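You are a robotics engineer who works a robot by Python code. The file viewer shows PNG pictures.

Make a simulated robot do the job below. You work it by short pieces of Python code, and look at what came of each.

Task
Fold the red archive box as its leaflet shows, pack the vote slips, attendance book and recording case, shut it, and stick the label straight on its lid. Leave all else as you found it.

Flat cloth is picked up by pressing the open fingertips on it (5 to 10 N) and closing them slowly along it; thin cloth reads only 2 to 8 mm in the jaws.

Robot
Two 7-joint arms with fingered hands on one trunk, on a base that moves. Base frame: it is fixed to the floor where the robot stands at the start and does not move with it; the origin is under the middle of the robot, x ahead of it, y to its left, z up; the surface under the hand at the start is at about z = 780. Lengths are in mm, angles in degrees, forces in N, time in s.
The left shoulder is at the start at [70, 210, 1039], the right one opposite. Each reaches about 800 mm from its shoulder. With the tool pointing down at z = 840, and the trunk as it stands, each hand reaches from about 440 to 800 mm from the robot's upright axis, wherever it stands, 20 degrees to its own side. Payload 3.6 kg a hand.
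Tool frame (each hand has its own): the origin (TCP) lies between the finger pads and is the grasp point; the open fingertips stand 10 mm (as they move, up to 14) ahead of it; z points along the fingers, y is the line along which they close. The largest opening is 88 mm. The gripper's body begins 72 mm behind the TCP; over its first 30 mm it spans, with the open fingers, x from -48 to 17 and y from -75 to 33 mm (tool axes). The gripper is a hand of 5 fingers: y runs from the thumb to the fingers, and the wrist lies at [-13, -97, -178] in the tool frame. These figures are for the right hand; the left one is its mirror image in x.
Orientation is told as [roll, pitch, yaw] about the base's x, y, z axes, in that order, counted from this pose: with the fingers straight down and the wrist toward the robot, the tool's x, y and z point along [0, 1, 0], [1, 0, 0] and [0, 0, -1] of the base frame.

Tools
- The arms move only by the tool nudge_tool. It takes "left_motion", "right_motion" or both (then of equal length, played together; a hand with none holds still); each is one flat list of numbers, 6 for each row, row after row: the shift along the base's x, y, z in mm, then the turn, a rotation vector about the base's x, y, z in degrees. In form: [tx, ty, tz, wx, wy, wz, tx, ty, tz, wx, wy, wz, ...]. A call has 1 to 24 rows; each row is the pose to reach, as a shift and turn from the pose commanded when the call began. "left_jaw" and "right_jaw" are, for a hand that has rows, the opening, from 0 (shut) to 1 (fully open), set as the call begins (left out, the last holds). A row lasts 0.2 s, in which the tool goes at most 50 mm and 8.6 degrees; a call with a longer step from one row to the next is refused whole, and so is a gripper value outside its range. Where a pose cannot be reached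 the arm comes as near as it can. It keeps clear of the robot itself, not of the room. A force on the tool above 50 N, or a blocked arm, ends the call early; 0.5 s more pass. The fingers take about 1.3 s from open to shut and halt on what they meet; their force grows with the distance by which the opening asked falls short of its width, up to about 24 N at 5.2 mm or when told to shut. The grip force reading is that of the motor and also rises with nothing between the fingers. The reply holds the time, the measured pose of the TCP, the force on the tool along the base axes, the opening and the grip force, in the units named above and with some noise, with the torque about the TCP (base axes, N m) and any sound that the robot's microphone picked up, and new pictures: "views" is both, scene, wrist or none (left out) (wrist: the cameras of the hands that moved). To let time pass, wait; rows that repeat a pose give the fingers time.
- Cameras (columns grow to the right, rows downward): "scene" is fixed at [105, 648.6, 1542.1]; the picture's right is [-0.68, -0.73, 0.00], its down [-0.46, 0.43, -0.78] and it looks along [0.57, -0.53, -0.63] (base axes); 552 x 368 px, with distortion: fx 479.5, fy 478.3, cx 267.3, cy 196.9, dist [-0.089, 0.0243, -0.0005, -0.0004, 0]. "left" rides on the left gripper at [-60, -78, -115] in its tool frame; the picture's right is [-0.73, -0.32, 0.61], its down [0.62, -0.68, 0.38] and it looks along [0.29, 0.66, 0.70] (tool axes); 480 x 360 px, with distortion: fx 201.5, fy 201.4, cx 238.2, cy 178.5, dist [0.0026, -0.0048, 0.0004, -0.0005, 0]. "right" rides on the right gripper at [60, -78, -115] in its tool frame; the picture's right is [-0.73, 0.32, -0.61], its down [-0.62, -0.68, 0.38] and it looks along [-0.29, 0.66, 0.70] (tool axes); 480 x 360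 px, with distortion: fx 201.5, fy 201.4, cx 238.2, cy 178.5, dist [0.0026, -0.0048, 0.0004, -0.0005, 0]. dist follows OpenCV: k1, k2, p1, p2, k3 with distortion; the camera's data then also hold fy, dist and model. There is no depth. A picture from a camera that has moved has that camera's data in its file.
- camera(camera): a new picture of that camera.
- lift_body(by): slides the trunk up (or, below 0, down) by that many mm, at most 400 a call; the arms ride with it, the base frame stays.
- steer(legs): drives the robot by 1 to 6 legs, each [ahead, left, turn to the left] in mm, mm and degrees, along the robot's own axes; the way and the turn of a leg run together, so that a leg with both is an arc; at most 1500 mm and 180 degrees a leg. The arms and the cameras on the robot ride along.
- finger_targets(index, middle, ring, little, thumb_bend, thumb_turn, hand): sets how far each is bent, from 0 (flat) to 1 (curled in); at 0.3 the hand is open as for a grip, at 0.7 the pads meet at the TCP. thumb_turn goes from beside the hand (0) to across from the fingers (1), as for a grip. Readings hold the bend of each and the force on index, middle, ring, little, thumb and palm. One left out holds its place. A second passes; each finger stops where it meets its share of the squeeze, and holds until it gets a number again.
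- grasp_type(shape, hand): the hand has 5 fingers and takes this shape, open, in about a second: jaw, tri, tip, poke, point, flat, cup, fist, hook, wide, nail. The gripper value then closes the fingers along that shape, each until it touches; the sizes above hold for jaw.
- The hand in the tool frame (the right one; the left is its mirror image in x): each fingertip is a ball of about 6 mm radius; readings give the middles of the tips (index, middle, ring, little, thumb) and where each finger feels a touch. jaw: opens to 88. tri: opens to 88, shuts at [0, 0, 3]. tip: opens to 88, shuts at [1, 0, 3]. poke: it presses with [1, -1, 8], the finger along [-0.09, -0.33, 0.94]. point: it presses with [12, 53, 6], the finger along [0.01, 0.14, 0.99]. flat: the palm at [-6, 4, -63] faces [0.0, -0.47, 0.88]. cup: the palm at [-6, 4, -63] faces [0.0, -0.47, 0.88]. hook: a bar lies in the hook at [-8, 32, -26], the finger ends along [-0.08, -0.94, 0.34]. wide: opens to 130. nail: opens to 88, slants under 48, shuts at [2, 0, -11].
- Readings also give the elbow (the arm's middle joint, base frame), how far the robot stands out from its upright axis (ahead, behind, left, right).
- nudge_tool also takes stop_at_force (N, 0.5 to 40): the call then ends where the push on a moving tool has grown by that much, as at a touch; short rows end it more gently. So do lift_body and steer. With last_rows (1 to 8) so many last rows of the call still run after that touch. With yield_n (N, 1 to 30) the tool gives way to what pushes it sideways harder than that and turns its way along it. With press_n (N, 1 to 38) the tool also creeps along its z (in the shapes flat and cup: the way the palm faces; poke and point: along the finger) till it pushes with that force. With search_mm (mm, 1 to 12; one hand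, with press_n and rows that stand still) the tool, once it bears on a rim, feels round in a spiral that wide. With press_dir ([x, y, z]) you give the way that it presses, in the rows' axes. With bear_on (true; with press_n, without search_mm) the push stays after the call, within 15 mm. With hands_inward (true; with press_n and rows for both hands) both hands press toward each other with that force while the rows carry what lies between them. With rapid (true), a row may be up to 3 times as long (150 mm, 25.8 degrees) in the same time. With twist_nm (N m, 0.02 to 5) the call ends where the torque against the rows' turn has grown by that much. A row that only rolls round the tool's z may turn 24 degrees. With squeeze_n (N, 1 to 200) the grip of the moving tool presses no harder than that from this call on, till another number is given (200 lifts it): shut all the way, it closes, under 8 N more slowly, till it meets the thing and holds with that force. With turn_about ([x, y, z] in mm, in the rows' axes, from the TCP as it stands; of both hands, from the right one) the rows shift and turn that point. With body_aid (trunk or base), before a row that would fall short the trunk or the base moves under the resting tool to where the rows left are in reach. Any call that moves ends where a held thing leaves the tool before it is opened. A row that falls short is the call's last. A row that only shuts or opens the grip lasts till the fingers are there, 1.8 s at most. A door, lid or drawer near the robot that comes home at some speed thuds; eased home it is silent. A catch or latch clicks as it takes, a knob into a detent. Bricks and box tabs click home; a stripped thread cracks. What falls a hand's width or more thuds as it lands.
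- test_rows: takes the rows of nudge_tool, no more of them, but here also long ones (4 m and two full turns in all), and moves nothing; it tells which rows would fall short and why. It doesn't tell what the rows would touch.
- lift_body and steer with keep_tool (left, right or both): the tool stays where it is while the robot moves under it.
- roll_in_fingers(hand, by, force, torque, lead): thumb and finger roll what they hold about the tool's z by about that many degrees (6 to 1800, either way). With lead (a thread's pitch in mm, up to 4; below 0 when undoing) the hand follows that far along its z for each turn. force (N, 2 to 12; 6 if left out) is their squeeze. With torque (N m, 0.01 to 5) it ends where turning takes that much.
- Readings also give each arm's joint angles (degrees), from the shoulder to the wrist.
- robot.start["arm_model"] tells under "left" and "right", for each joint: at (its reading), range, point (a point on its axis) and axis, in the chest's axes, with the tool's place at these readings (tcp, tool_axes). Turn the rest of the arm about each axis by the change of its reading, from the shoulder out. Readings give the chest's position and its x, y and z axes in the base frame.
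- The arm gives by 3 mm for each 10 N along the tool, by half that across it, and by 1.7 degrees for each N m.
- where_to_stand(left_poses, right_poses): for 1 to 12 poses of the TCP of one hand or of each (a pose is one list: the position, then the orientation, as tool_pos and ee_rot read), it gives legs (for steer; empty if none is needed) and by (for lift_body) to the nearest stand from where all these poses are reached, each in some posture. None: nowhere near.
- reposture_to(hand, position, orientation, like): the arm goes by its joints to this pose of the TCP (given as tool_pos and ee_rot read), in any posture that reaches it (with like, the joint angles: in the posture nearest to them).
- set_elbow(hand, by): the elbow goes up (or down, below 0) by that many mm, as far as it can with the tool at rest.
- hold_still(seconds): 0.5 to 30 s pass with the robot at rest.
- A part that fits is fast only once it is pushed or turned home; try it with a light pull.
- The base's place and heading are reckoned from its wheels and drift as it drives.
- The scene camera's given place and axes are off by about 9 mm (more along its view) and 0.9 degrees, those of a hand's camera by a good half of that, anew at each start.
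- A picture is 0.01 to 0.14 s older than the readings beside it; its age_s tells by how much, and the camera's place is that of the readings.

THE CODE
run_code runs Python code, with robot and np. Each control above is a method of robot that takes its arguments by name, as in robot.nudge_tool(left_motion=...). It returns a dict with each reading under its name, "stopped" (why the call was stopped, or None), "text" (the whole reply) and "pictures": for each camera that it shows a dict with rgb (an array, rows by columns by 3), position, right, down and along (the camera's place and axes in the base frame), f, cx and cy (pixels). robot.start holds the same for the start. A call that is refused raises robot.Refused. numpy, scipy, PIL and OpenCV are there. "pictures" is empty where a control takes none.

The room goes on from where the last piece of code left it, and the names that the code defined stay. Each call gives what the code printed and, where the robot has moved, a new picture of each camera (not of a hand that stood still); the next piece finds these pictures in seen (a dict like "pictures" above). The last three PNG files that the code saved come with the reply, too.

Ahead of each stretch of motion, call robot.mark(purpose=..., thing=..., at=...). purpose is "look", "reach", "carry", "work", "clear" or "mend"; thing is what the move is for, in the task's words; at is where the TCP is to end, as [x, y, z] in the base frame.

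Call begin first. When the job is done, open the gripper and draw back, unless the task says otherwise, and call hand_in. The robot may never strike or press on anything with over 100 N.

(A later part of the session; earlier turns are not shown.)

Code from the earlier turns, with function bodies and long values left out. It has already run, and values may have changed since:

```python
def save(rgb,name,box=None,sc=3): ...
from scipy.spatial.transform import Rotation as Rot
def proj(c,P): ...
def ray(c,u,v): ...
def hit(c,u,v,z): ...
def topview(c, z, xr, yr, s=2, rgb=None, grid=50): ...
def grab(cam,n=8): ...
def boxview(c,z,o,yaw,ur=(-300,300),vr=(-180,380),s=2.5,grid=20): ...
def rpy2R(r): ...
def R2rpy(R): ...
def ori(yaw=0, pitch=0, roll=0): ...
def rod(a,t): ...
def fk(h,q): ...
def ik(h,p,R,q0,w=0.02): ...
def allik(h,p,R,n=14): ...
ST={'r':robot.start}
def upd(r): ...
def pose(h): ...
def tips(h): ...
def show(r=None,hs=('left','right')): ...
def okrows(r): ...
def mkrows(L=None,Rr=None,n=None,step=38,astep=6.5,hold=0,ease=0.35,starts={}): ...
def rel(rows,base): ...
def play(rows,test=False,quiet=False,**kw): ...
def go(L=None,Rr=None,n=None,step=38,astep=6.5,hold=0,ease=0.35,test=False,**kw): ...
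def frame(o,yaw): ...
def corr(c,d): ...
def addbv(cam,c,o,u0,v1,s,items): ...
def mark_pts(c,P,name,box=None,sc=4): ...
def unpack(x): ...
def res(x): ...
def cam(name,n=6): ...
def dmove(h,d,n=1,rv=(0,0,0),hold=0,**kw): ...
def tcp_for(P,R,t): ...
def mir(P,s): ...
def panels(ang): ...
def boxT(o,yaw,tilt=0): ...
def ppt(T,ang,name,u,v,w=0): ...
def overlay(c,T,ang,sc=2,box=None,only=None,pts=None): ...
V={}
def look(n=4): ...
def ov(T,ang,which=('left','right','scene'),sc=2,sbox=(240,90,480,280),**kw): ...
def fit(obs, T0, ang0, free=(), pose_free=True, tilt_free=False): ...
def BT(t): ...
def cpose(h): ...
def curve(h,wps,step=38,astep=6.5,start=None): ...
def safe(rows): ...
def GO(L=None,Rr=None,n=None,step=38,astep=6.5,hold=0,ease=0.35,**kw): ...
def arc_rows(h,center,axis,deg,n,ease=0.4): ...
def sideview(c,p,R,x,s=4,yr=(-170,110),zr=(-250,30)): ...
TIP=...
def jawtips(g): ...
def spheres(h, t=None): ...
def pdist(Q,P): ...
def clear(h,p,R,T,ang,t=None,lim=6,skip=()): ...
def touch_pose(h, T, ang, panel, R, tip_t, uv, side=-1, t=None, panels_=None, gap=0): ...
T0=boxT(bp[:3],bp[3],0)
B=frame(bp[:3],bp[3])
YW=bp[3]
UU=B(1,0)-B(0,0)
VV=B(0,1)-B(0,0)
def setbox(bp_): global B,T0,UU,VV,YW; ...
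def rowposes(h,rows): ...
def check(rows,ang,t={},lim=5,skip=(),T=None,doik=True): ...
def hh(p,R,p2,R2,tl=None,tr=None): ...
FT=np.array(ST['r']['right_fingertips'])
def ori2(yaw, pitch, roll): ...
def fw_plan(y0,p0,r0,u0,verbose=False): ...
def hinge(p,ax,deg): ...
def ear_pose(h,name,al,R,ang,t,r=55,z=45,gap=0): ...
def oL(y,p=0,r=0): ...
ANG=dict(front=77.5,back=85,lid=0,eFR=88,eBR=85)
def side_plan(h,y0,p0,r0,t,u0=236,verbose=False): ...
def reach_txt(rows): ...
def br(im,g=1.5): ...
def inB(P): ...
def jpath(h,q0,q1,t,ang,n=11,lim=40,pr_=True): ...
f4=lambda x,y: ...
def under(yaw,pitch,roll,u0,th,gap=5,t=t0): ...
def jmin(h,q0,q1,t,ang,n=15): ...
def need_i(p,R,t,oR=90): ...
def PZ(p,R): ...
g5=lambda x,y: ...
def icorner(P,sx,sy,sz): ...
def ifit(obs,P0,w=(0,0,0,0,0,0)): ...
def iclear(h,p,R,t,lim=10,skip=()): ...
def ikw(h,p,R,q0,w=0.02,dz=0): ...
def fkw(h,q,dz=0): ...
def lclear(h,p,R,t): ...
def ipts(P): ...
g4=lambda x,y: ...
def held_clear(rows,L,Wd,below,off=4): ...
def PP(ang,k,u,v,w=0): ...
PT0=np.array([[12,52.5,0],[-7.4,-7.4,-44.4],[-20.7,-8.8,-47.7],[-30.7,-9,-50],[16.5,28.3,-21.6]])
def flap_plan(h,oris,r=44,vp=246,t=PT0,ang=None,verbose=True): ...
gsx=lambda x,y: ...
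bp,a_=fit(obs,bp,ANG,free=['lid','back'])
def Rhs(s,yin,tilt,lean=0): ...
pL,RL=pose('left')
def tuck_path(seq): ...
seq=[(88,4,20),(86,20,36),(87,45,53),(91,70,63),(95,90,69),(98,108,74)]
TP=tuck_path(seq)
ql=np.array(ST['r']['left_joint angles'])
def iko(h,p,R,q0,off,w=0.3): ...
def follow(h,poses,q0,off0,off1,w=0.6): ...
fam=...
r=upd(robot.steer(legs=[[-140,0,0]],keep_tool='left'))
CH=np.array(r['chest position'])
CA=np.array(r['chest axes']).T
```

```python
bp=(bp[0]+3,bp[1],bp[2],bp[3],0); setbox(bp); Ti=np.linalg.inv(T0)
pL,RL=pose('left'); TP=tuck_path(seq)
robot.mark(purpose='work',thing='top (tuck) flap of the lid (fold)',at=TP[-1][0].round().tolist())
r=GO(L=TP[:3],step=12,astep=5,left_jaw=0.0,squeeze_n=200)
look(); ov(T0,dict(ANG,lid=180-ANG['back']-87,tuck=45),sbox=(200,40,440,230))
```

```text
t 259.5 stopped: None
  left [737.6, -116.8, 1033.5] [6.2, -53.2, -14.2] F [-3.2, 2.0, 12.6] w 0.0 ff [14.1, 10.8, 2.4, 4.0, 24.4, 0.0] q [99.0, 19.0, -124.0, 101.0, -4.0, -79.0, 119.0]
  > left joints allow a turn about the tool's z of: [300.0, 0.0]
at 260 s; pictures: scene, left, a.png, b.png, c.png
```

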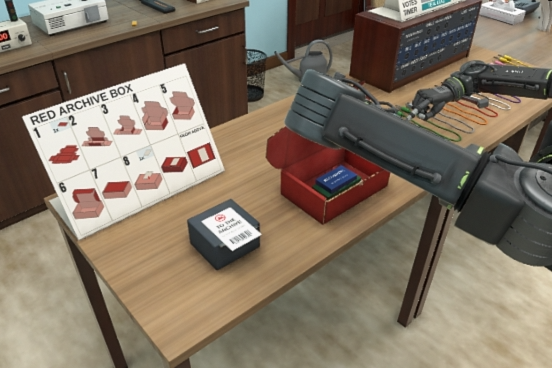

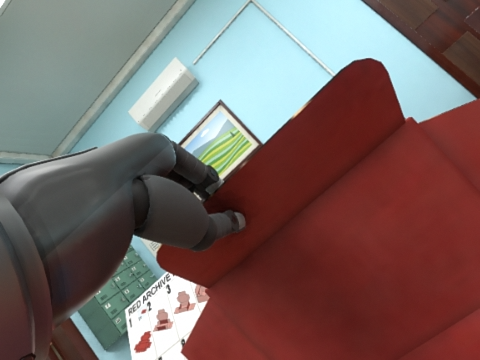

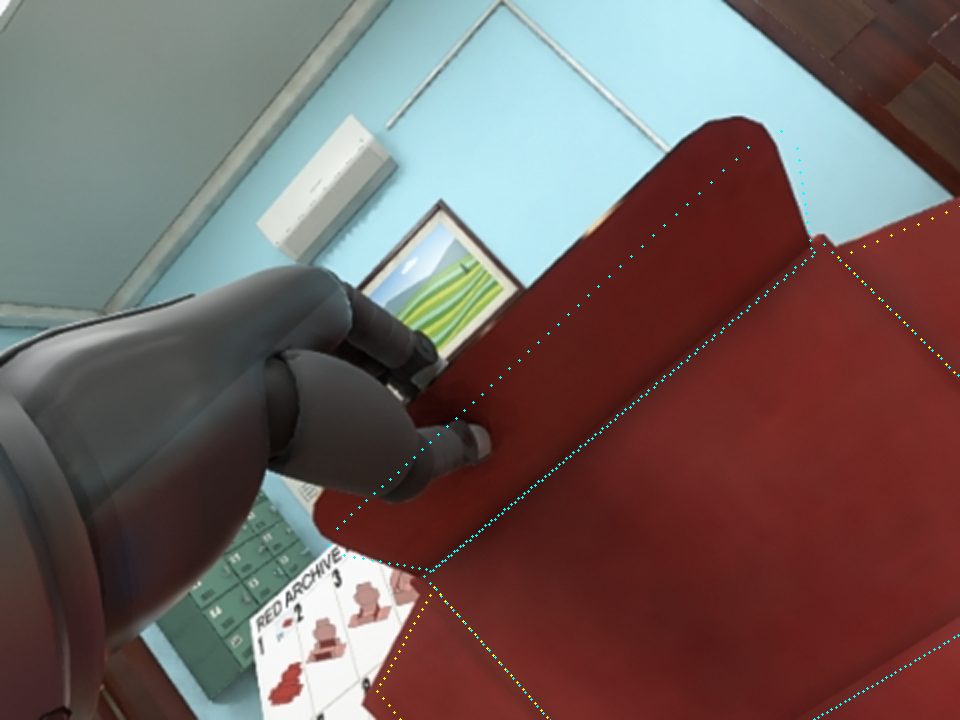

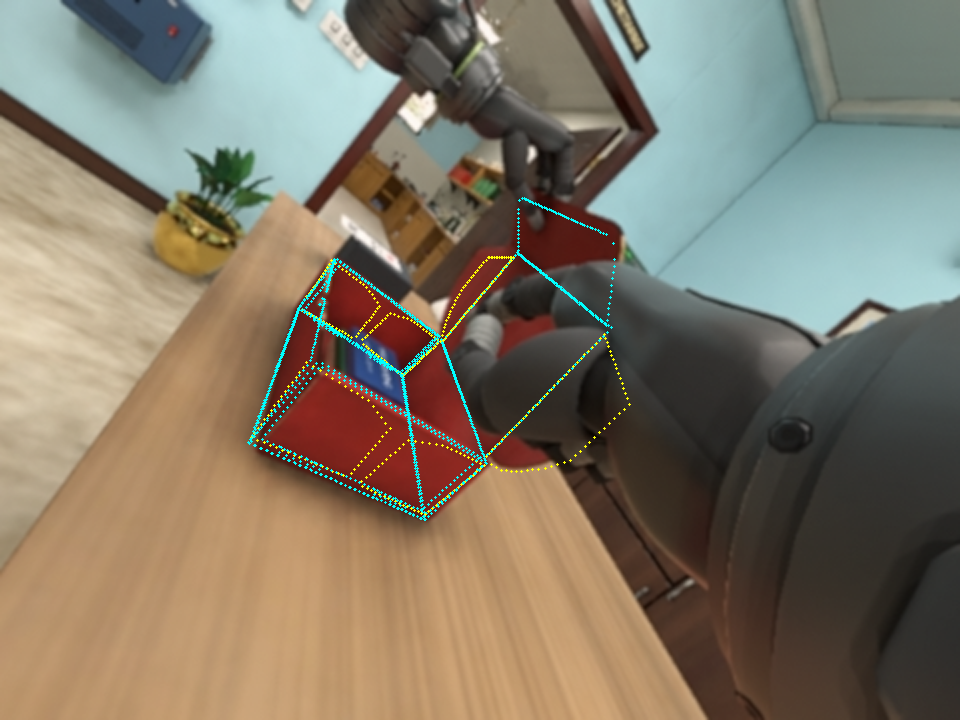

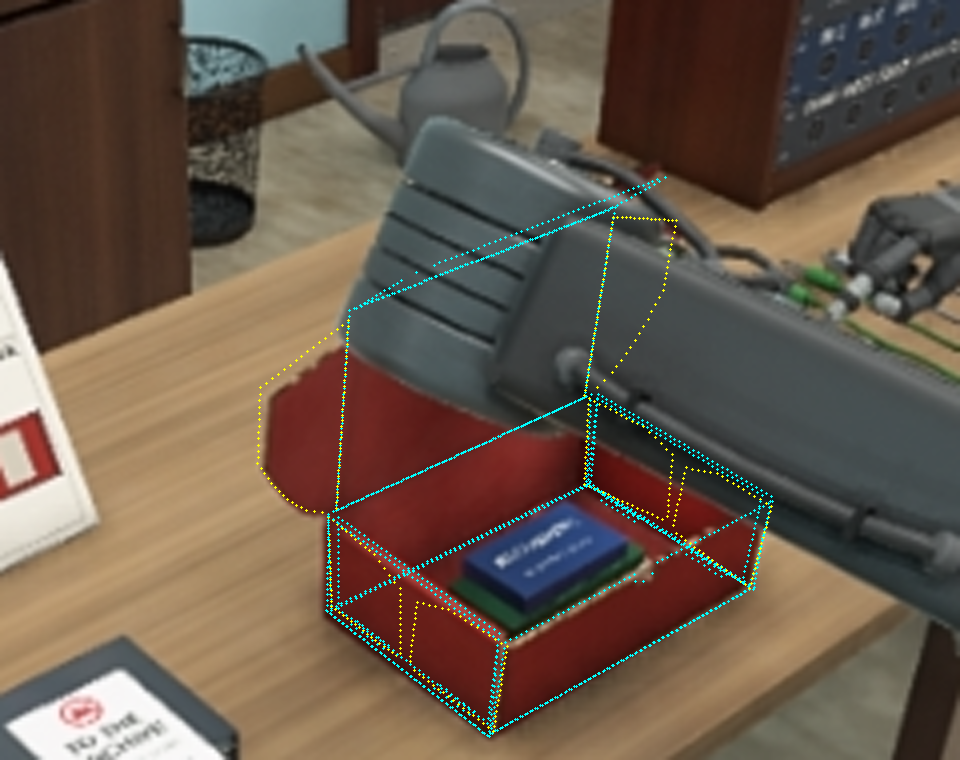

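```python
print(reach_txt(mkrows(L=TP[3:],step=12,astep=5)))
r=GO(L=TP[3:],step=12,astep=5)
look(); ov(T0,dict(ANG,lid=180-ANG['back']-98,tuck=108),sbox=(200,40,440,230))
```

```text
every row is in reach
t 261.1 stopped: None
  left [758.5, -119.3, 995.6] [17.3, -74.4, -24.2] F [1.4, 0.6, 17.2] w 0.0 ff [19.8, 17.0, 2.5, 0.0, 22.5, 0.0] q [74.0, 18.0, -112.0, 82.0, -43.0, -82.0, 119.0]
  > left joints allow a turn about the tool's z of: [120.0, -80.0]
at 261 s; pictures: scene, left, a.png, b.png, c.png
```

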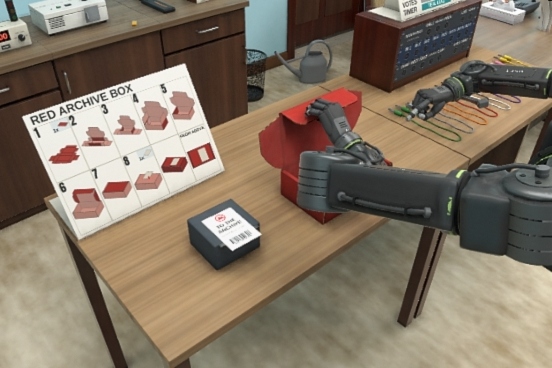

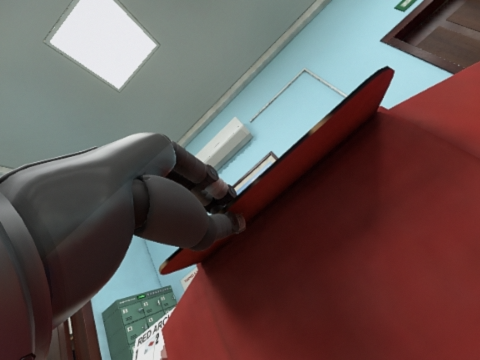

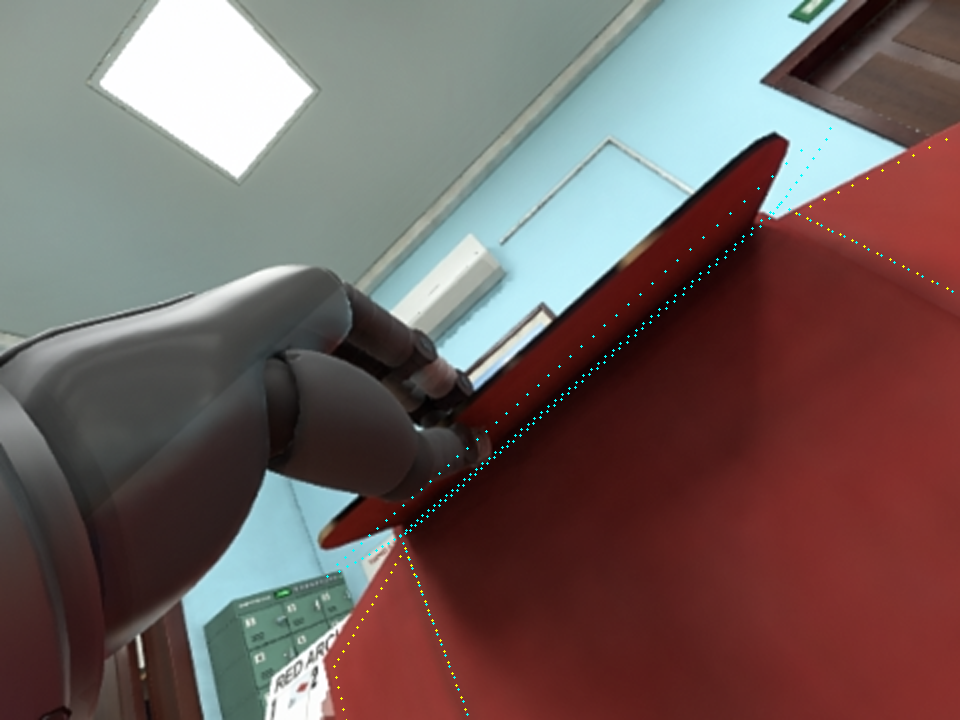

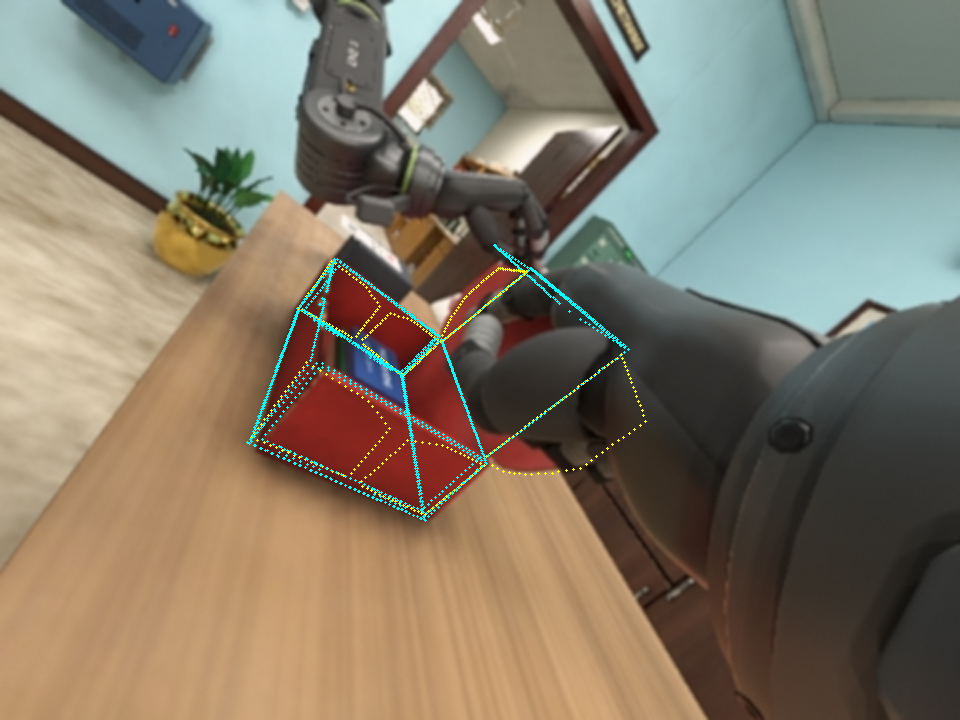

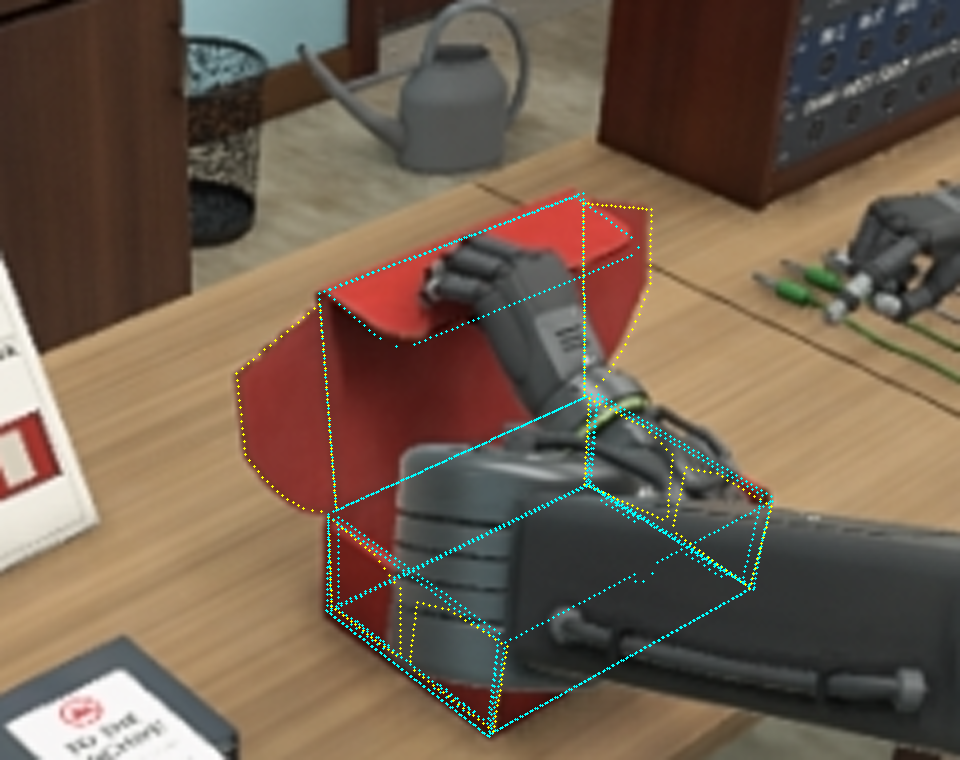

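```python
obs=[('left','tuck',99,355,392,68),('left','lid',103,294,380,107),('left','lid',-103,294,198,262),('left','tuck',-99,355,161,272),('scene','tuck',-89,359,*gsx(414,338)),('scene','tuck',99,355,*gsx(631,240)),('scene','lid',-108.4,294,*gsx(318,294)),('scene','lid',108.4,294,*gsx(580,191)),('scene','dL',-171.7,265,*gsx(236,374))]
_,a_=fit(obs,bp,dict(ANG,lid=-3,tuck=100),free=['lid','tuck'],pose_free=False)
Mt=T0@panels(a_)['tuck'][0]; print((np.linalg.inv(Mt)@np.c_[tips('left'),np.ones(5)].T).T[:,:3].round(1)); print(ST['r']['left_touch'],ST['r']['left_torque'],ST['r']['left_elbow'])
print(clear('left',*pose('left'),T0,a_,lim=10))
```

```text
pose [ 699.4 -146.3  782.3   -5.6    0. ] {'lid': -5.3, 'tuck': 98.4} res [ 1.5 -9.9  3.3  3.2  8.   2.1 -0.4  0.3 -0.6 -3.5  1.4 -2.6 -0.9 -0.7
 -0.4  0.1 -0.7 -0.7]
[[-26.9 338.1  -4.1]
 [-40.5 338.4  -5.3]
 [-55.8 343.3  -4.7]
 [-67.5 352.6  -6.8]
 [-31.8 342.6   7.1]]
[[-6.3, 3.8, 5.4], [5.4, 4.7, 7.6], [22.6, 1.5, 1.2], None, [0.2, -0.4, -0.1]] [-0.01, -0.54, 0.02] [480.9, 162.0, 1088.9]
['tuck:iT-4@(-27,338,-4)']
at 261 s; pictures: none, as the robot has not moved
```

```python
r=dmove('left',np.array([0,0,-8.5])+VV*0.5,n=2)
look(4); ov(T0,dict(ANG,lid=-5,tuck=108),which=('scene','left'),sbox=(200,40,440,230))
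```

```text
t 262.0 stopped: None
  left [760.6, -119.4, 988.3] [19.7, -75.0, -26.7] F [1.0, -2.1, 23.3] w 0.0 ff [23.4, 17.4, 6.8, 0.0, 25.0, 0.1] q [71.0, 18.0, -108.0, 80.0, -46.0, -80.0, 119.0]
  > left joints allow a turn about the tool's z of: [120.0, -80.0]
at 262 s; pictures: scene, left, a.png, b.png
```

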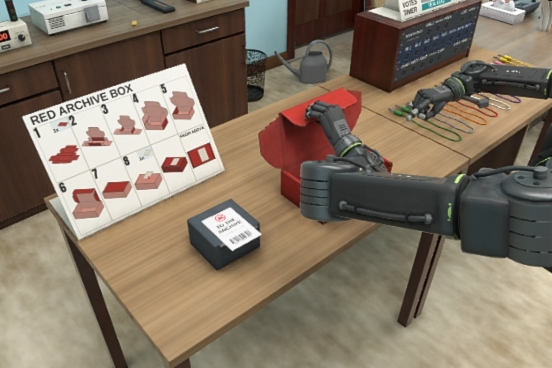

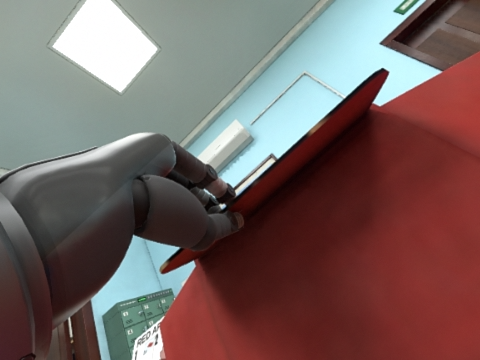

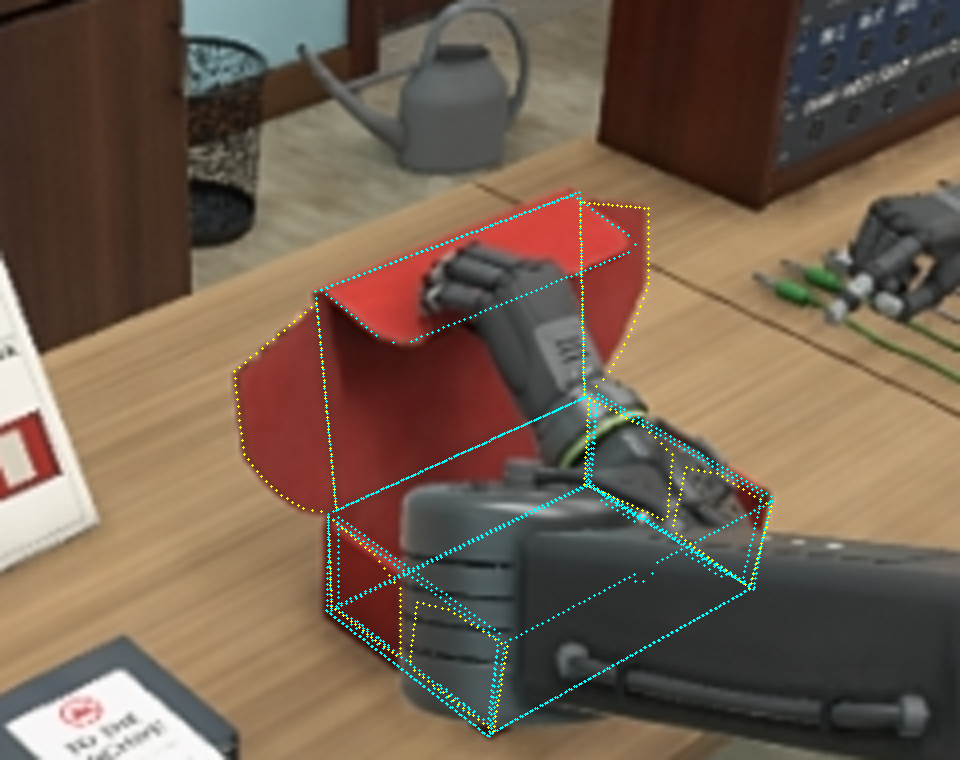

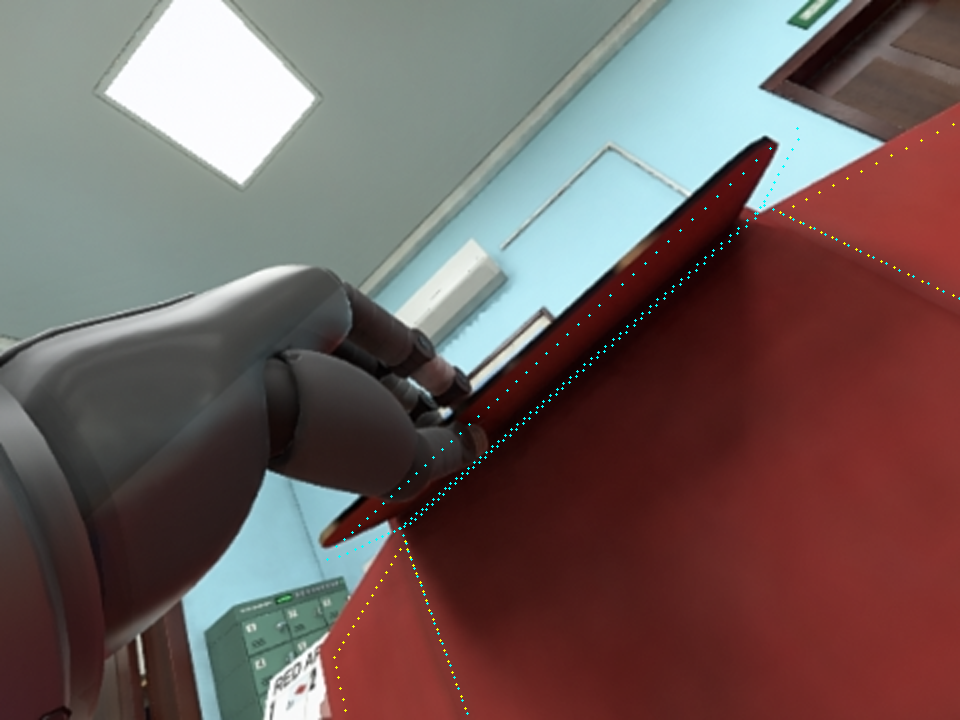

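```python
back=tuck_path([(97,88,69),(95.5,63,62)])
print(reach_txt(mkrows(L=back,step=16)))
r=GO(L=back,step=16)
robot.mark(purpose='clear',thing='top (tuck) flap of the lid',at=(back[-1][0]-back[-1][1][:,2]*50).round().tolist())
r=dmove('left',[0,0,0],n=1,left_jaw=0.5)
look(); ov(T0,dict(ANG,lid=-1,tuck=61),sbox=(200,40,440,230))
```

```text
every row is in reach
t 263.1 stopped: None
  left [759.2, -116.6, 1020.0] [8.4, -59.5, -15.7] F [0.3, -2.2, 1.0] w 0.0 ff [12.7, 6.2, 2.5, 0.8, 21.8, 0.0] q [69.0, 25.0, -90.0, 94.0, -30.0, -70.0, 97.0]
  > left joints allow a turn about the tool's z of: [110.0, -70.0]
t 264.8 stopped: None
  left [759.5, -118.2, 1019.8] [8.0, -59.4, -15.1] F [-0.3, 0.2, -0.2] w 43.0 ff [0.1, 0.0, 0.1, 0.0, 0.0, 0.0] q [69.0, 25.0, -90.0, 94.0, -30.0, -71.0, 97.0]
  > left joints allow a turn about the tool's z of: [110.0, -70.0]
at 265 s; pictures: scene, left, a.png, b.png, c.png
```

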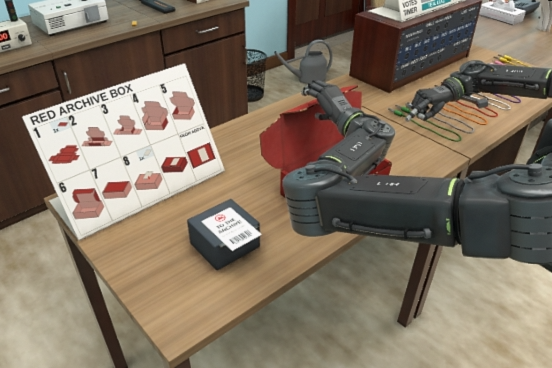

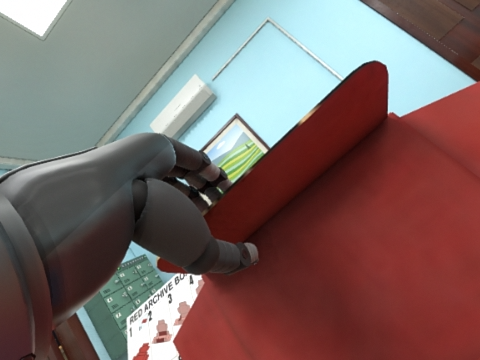

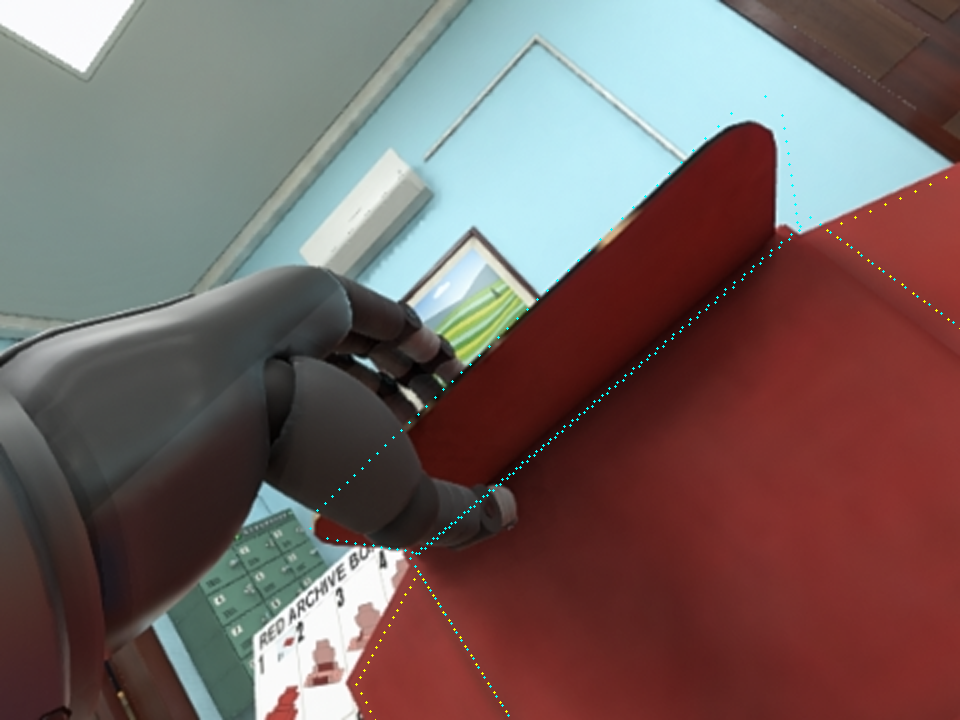

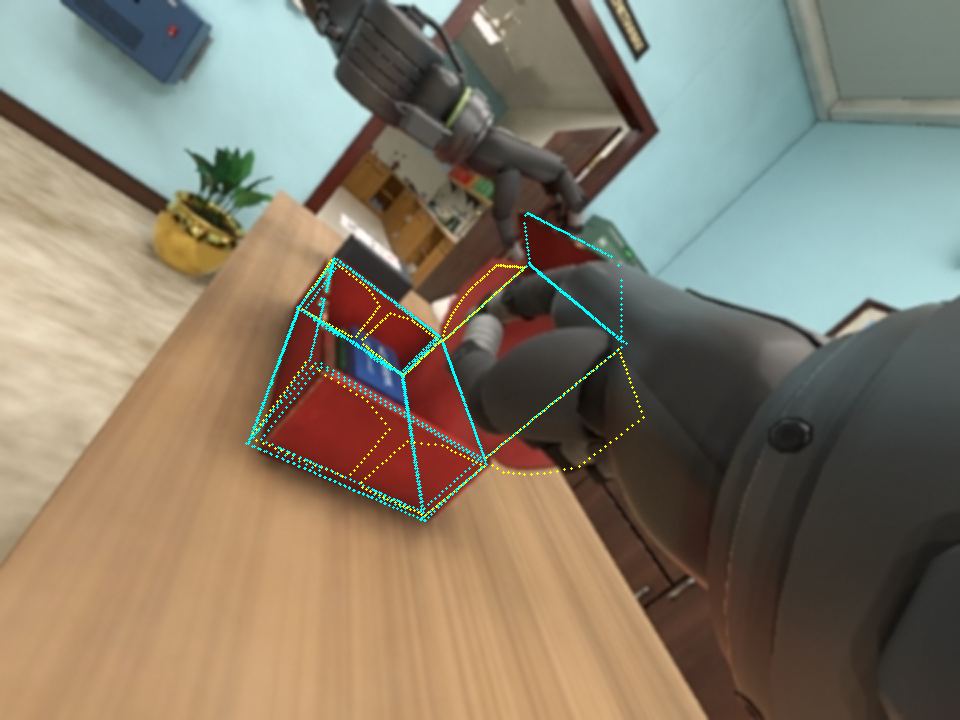

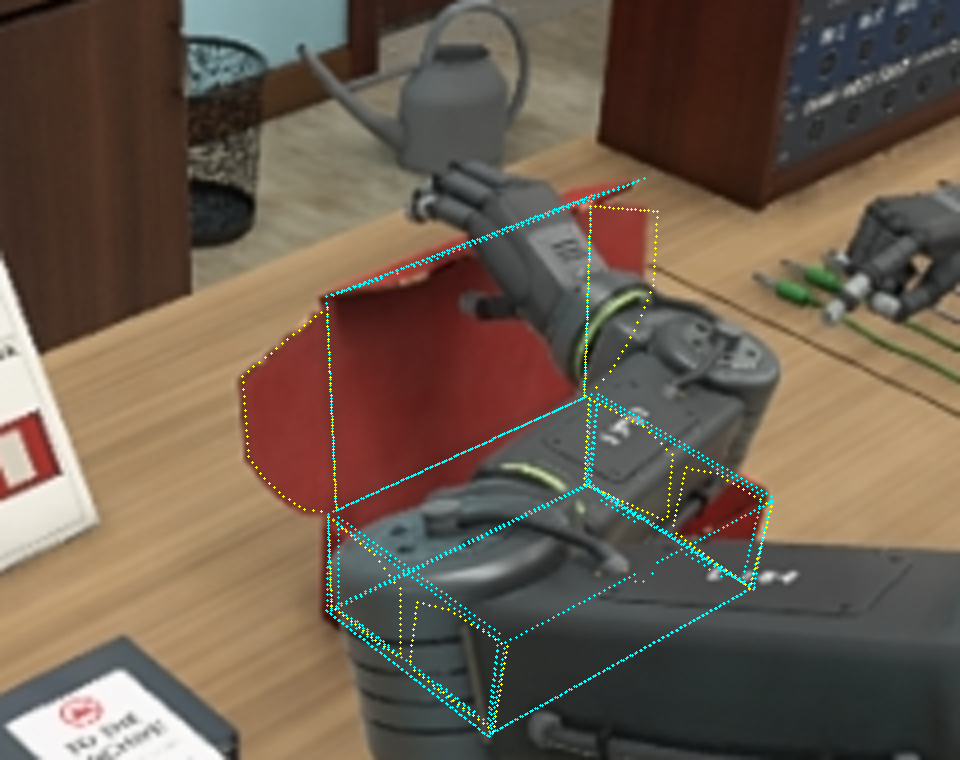

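```python
ANG.update(lid=-1,tuck=61,dR=3,dL=0)
TF=np.array(TIP['flat'],float); TF=(TF+FT)/2
fdir=np.array([0,0.81,0.585])
def p1_pose(h,th,gam,s_,lean=10,vp=237,t=None,ang=None,gap=0):
    t=TF if t is None else t; s=1 if h=='right' else -1; k='d'+('R' if s>0 else 'L'); a=dict(ang or ANG); a[k]=th
    R=Rhs(s,54+gam,0,lean); E=PP(a,k,s*171.7,vp,-1)
    p=tcp_for(E+R@fdir*s_,R,t[1]*[s,1,1])+s*UU*50; S,N=spheres(h,t); M,Pn=panels(a)[k]; Mi=np.linalg.inv(T0@M)
    for it in range(60):
        Wp=p+S[:,:3]@R.T; Q=(Mi@np.c_[Wp,np.ones(len(Wp))].T).T[:,:3]; d=(pdist(Q,Pn)-S[:,3]).min()-gap
        if d<0.05: break
        p=p-s*UU*d
    return p,R
seq1=[(0,15,22),(20,13,20),(40,10,19),(60,10,18),(80,12,17),(95,16,14),(109,20,10)]
P1={}
for h in ('left','right'):
    P1[h]=[p1_pose(h,*x) for x in seq1]
    for x,(p,R) in zip(seq1,P1[h]):
        a=dict(ANG,dL=x[0],dR=x[0]); print(h,x,inB(p)[0].round(1),clear(h,p,R,T0,a,t=TF,lim=15),iclear(h,p,R,TF,lim=50,skip=('slips','book','case')))
print(hh(*P1['left'][-1],*P1['right'][-1],TF,TF))
pL,RL=cpose('left'); pR,RR=cpose('right')
preL=(P1['left'][0][0]-UU*30-VV*5,P1['left'][0][1]); preR=(P1['right'][0][0]+UU*30-VV*5,P1['right'][0][1])
pathL=[(pL-RL[:,2]*48,RL),(B(-140,-10,235),Rot.from_rotvec(Rot.from_matrix(preL[1]@RL.T).as_rotvec()*0.45).as_matrix()@RL),(preL[0]-VV*25+[0,0,15],preL[1])]
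pathR=[(preR[0]-VV*25+[0,0,15],preR[1])]
rows=mkrows(L=pathL,Rr=pathR); check(rows,ANG,t={'left':jawtips(.5),'right':PT0},lim=12)
print(reach_txt(mkrows(L=pathL+[preL]+P1['left'],Rr=pathR+[preR]+P1['right'])))
```

```text
left (0, 15, 22) [-128.4   36.2  178. ] ['dL:r+0@(-178,219,-4)'] []
left (20, 13, 20) [-123.1   14.6  180. ] ['dL:r+0@(-178,219,-5)'] []
left (40, 10, 19) [-109.2   -2.6  181.4] ['dL:r+0@(-177,219,-6)'] []
left (60, 10, 18) [-92.6 -17.6 182.8] ['dL:rT+0@(-167,218,-8)'] []
left (80, 12, 17) [-76.5 -27.9 184. ] ['dL:rT+0@(-166,218,-8)'] []
left (95, 16, 14) [-66.5 -35.  185.2] ['dL:mT+0@(-158,236,-8)'] []
left (109, 20, 10) [-59.3 -38.7 186.1] ['dL:mT+0@(-159,236,-8)'] []
right (0, 15, 22) [128.4  36.2 178. ] ['dR:r+0@(178,219,-4)'] []
right (20, 13, 20) [123.1  14.6 180. ] ['dR:r+0@(178,219,-5)'] []
right (40, 10, 19) [109.2  -2.6 181.4] ['dR:r+0@(177,219,-6)'] []
right (60, 10, 18) [ 92.6 -17.6 182.8] ['dR:rT+0@(167,218,-8)'] []
right (80, 12, 17) [ 76.5 -27.9 184. ] ['dR:rT+0@(166,218,-8)'] []
right (95, 16, 14) [ 66.5 -35.  185.2] ['dR:mT+0@(158,236,-8)'] []
right (109, 20, 10) [ 59.3 -38.7 186.1] ['dR:mT+0@(159,236,-8)'] []
184.8516520743404
hand-hand min 163
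21 rows; every row is in reach
left fingertips at the last pose, as now bent (base frame): [[748.0, 16.0, 975.0], [746.0, 16.0, 961.0], [742.0, 19.0, 947.0], [739.0, 30.0, 935.0], [694.0, 1.0, 979.0]]
right fingertips at the last pose, as now bent (base frame): [[738.0, -328.0, 979.0], [662.0, -344.0, 972.0], [656.0, -347.0, 959.0], [653.0, -350.0, 950.0], [705.0, -336.0, 988.0]]
every row is in reach
at 265 s; pictures: scene
```

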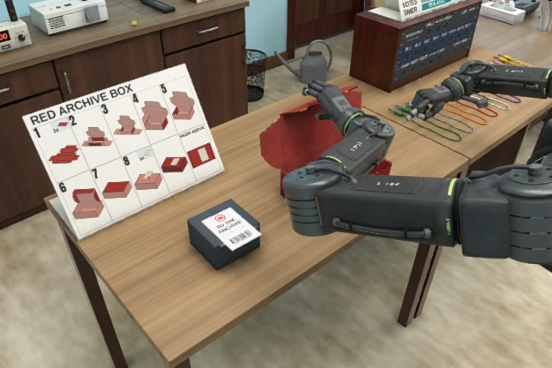

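```python
pathL[-1]=(preL[0]-VV*22-UU*6+[0,0,6],preL[1]); pathR=[(preR[0]-VV*22+UU*6+[0,0,6],preR[1])]
rows=mkrows(L=pathL,Rr=pathR,astep=7.5); check(rows,ANG,t={'left':jawtips(.5),'right':PT0},lim=12)
robot.mark(purpose='reach',thing='both dust flaps of the lid',at=P1['left'][0][0].round().tolist())
r=play(safe(rows))
if not r['stopped']:
    r=upd(robot.grasp_type(shape='flat',hand='left')); r=upd(robot.grasp_type(shape='flat',hand='right'))
    print(r['left_fingertips'],r['right_fingertips'])
look(); ov(T0,ANG,sbox=(200,40,440,230))
```

```text
hand-hand min 162
21 rows; every row is in reach
left fingertips at the last pose, as now bent (base frame): [[752.0, 22.0, 966.0], [749.0, 22.0, 952.0], [746.0, 25.0, 938.0], [743.0, 35.0, 926.0], [698.0, 7.0, 970.0]]
right fingertips at the last pose, as now bent (base frame): [[741.0, -334.0, 970.0], [664.0, -351.0, 963.0], [658.0, -353.0, 950.0], [655.0, -357.0, 941.0], [708.0, -342.0, 979.0]]
t 270.3 stopped: None
  left [722.8, 16.5, 966.2] [-86.4, 9.4, 15.5] F [0.0, 0.3, -0.8] w 43.2 ff [0.0, 0.0, 0.0, 0.0, 0.0, 0.0] q [35.0, 52.0, -52.0, 97.0, 6.0, -6.0, 149.0]
  right [691.1, -310.9, 966.1] [86.4, 9.5, -26.7] F [0.1, 0.1, 0.4] w 0.0 ff [0.1, 0.0, 0.1, 0.0, 0.0, 0.0] q [43.0, 53.0, -61.0, 92.0, 22.0, 1.0, 137.0]
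  > left joints allow a turn about the tool's z of: [90.0, -30.0]
  > right joints allow a turn about the tool's z of: [20.0, -90.0]
[[-10.2, 81.5, -21.4], [8.8, 89.0, -17.0], [28.8, 81.6, -20.2], [46.4, 62.7, -30.4], [-36.6, 47.1, -39.5]] [[9.9, 78.4, -16.8], [-9.1, 86.9, -13.2], [-27.5, 76.8, -14.5], [-45.4, 54.1, -22.4], [35.3, 48.2, -39.3]]
at 272 s; pictures: scene, right, left, a.png, b.png, c.png
```

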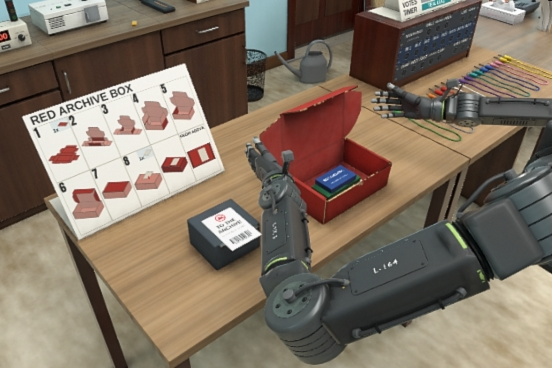

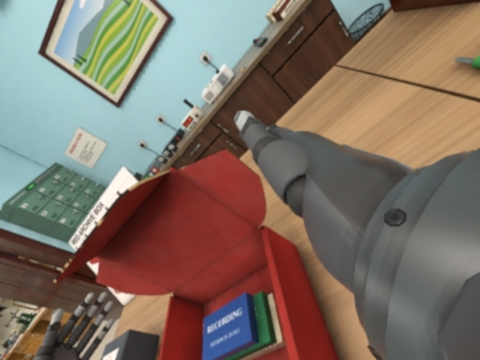

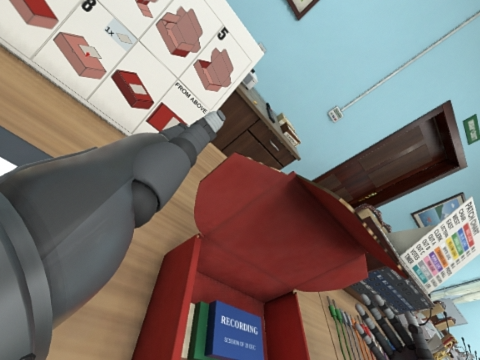

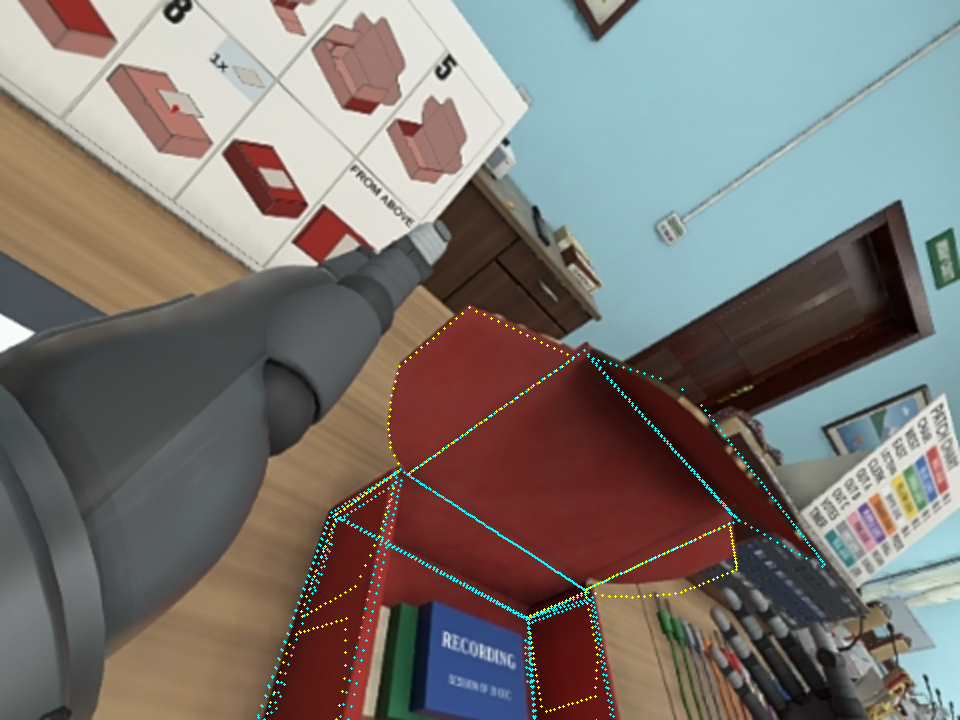

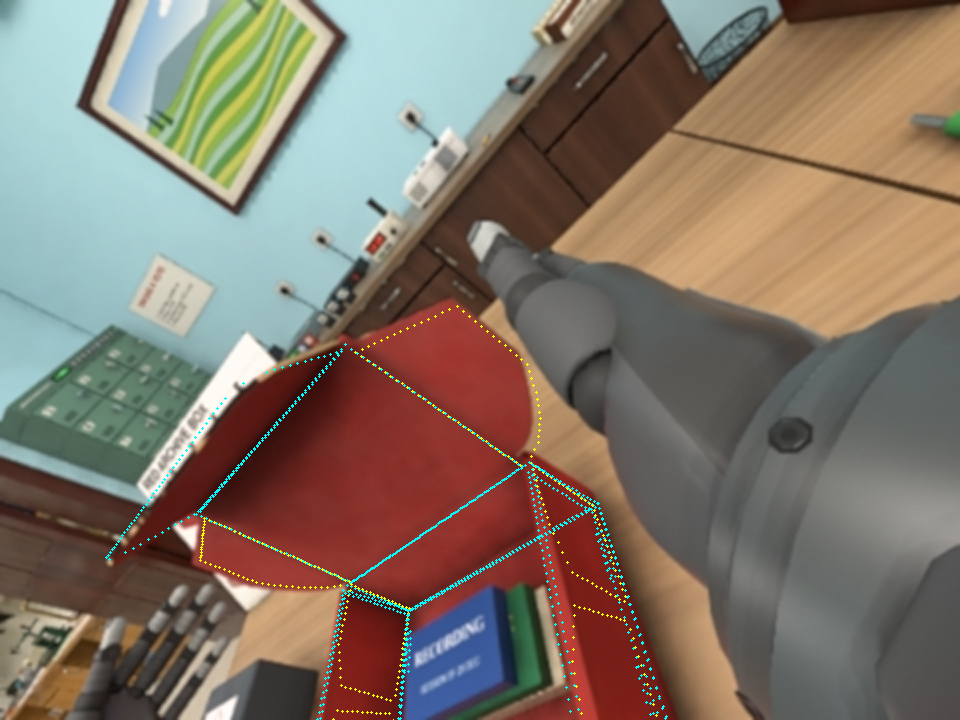

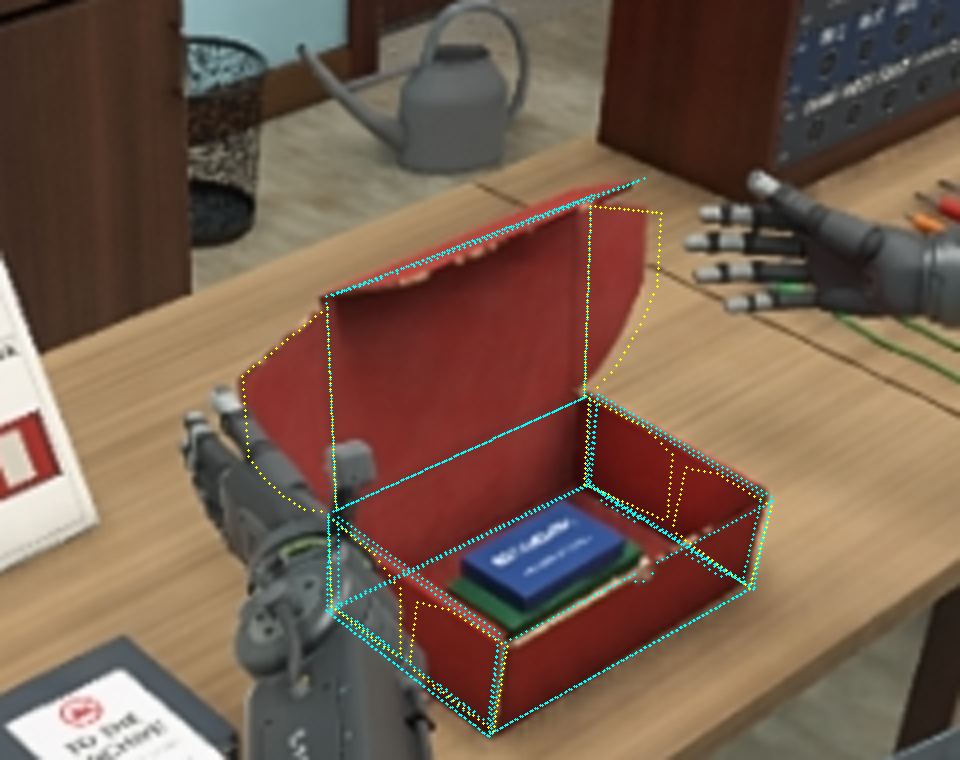

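```python
for k,nm,bx in (('left','a',(180,130,400,320)),('right','b',(70,130,290,320))): save(br(V[k]['rgb'],1.4),nm+'.png',bx,4)
save(br(V['scene']['rgb'],1.3),'c.png',(250,75,400,230),6)
```

```text
at 272 s; pictures: a.png, b.png, c.png
```

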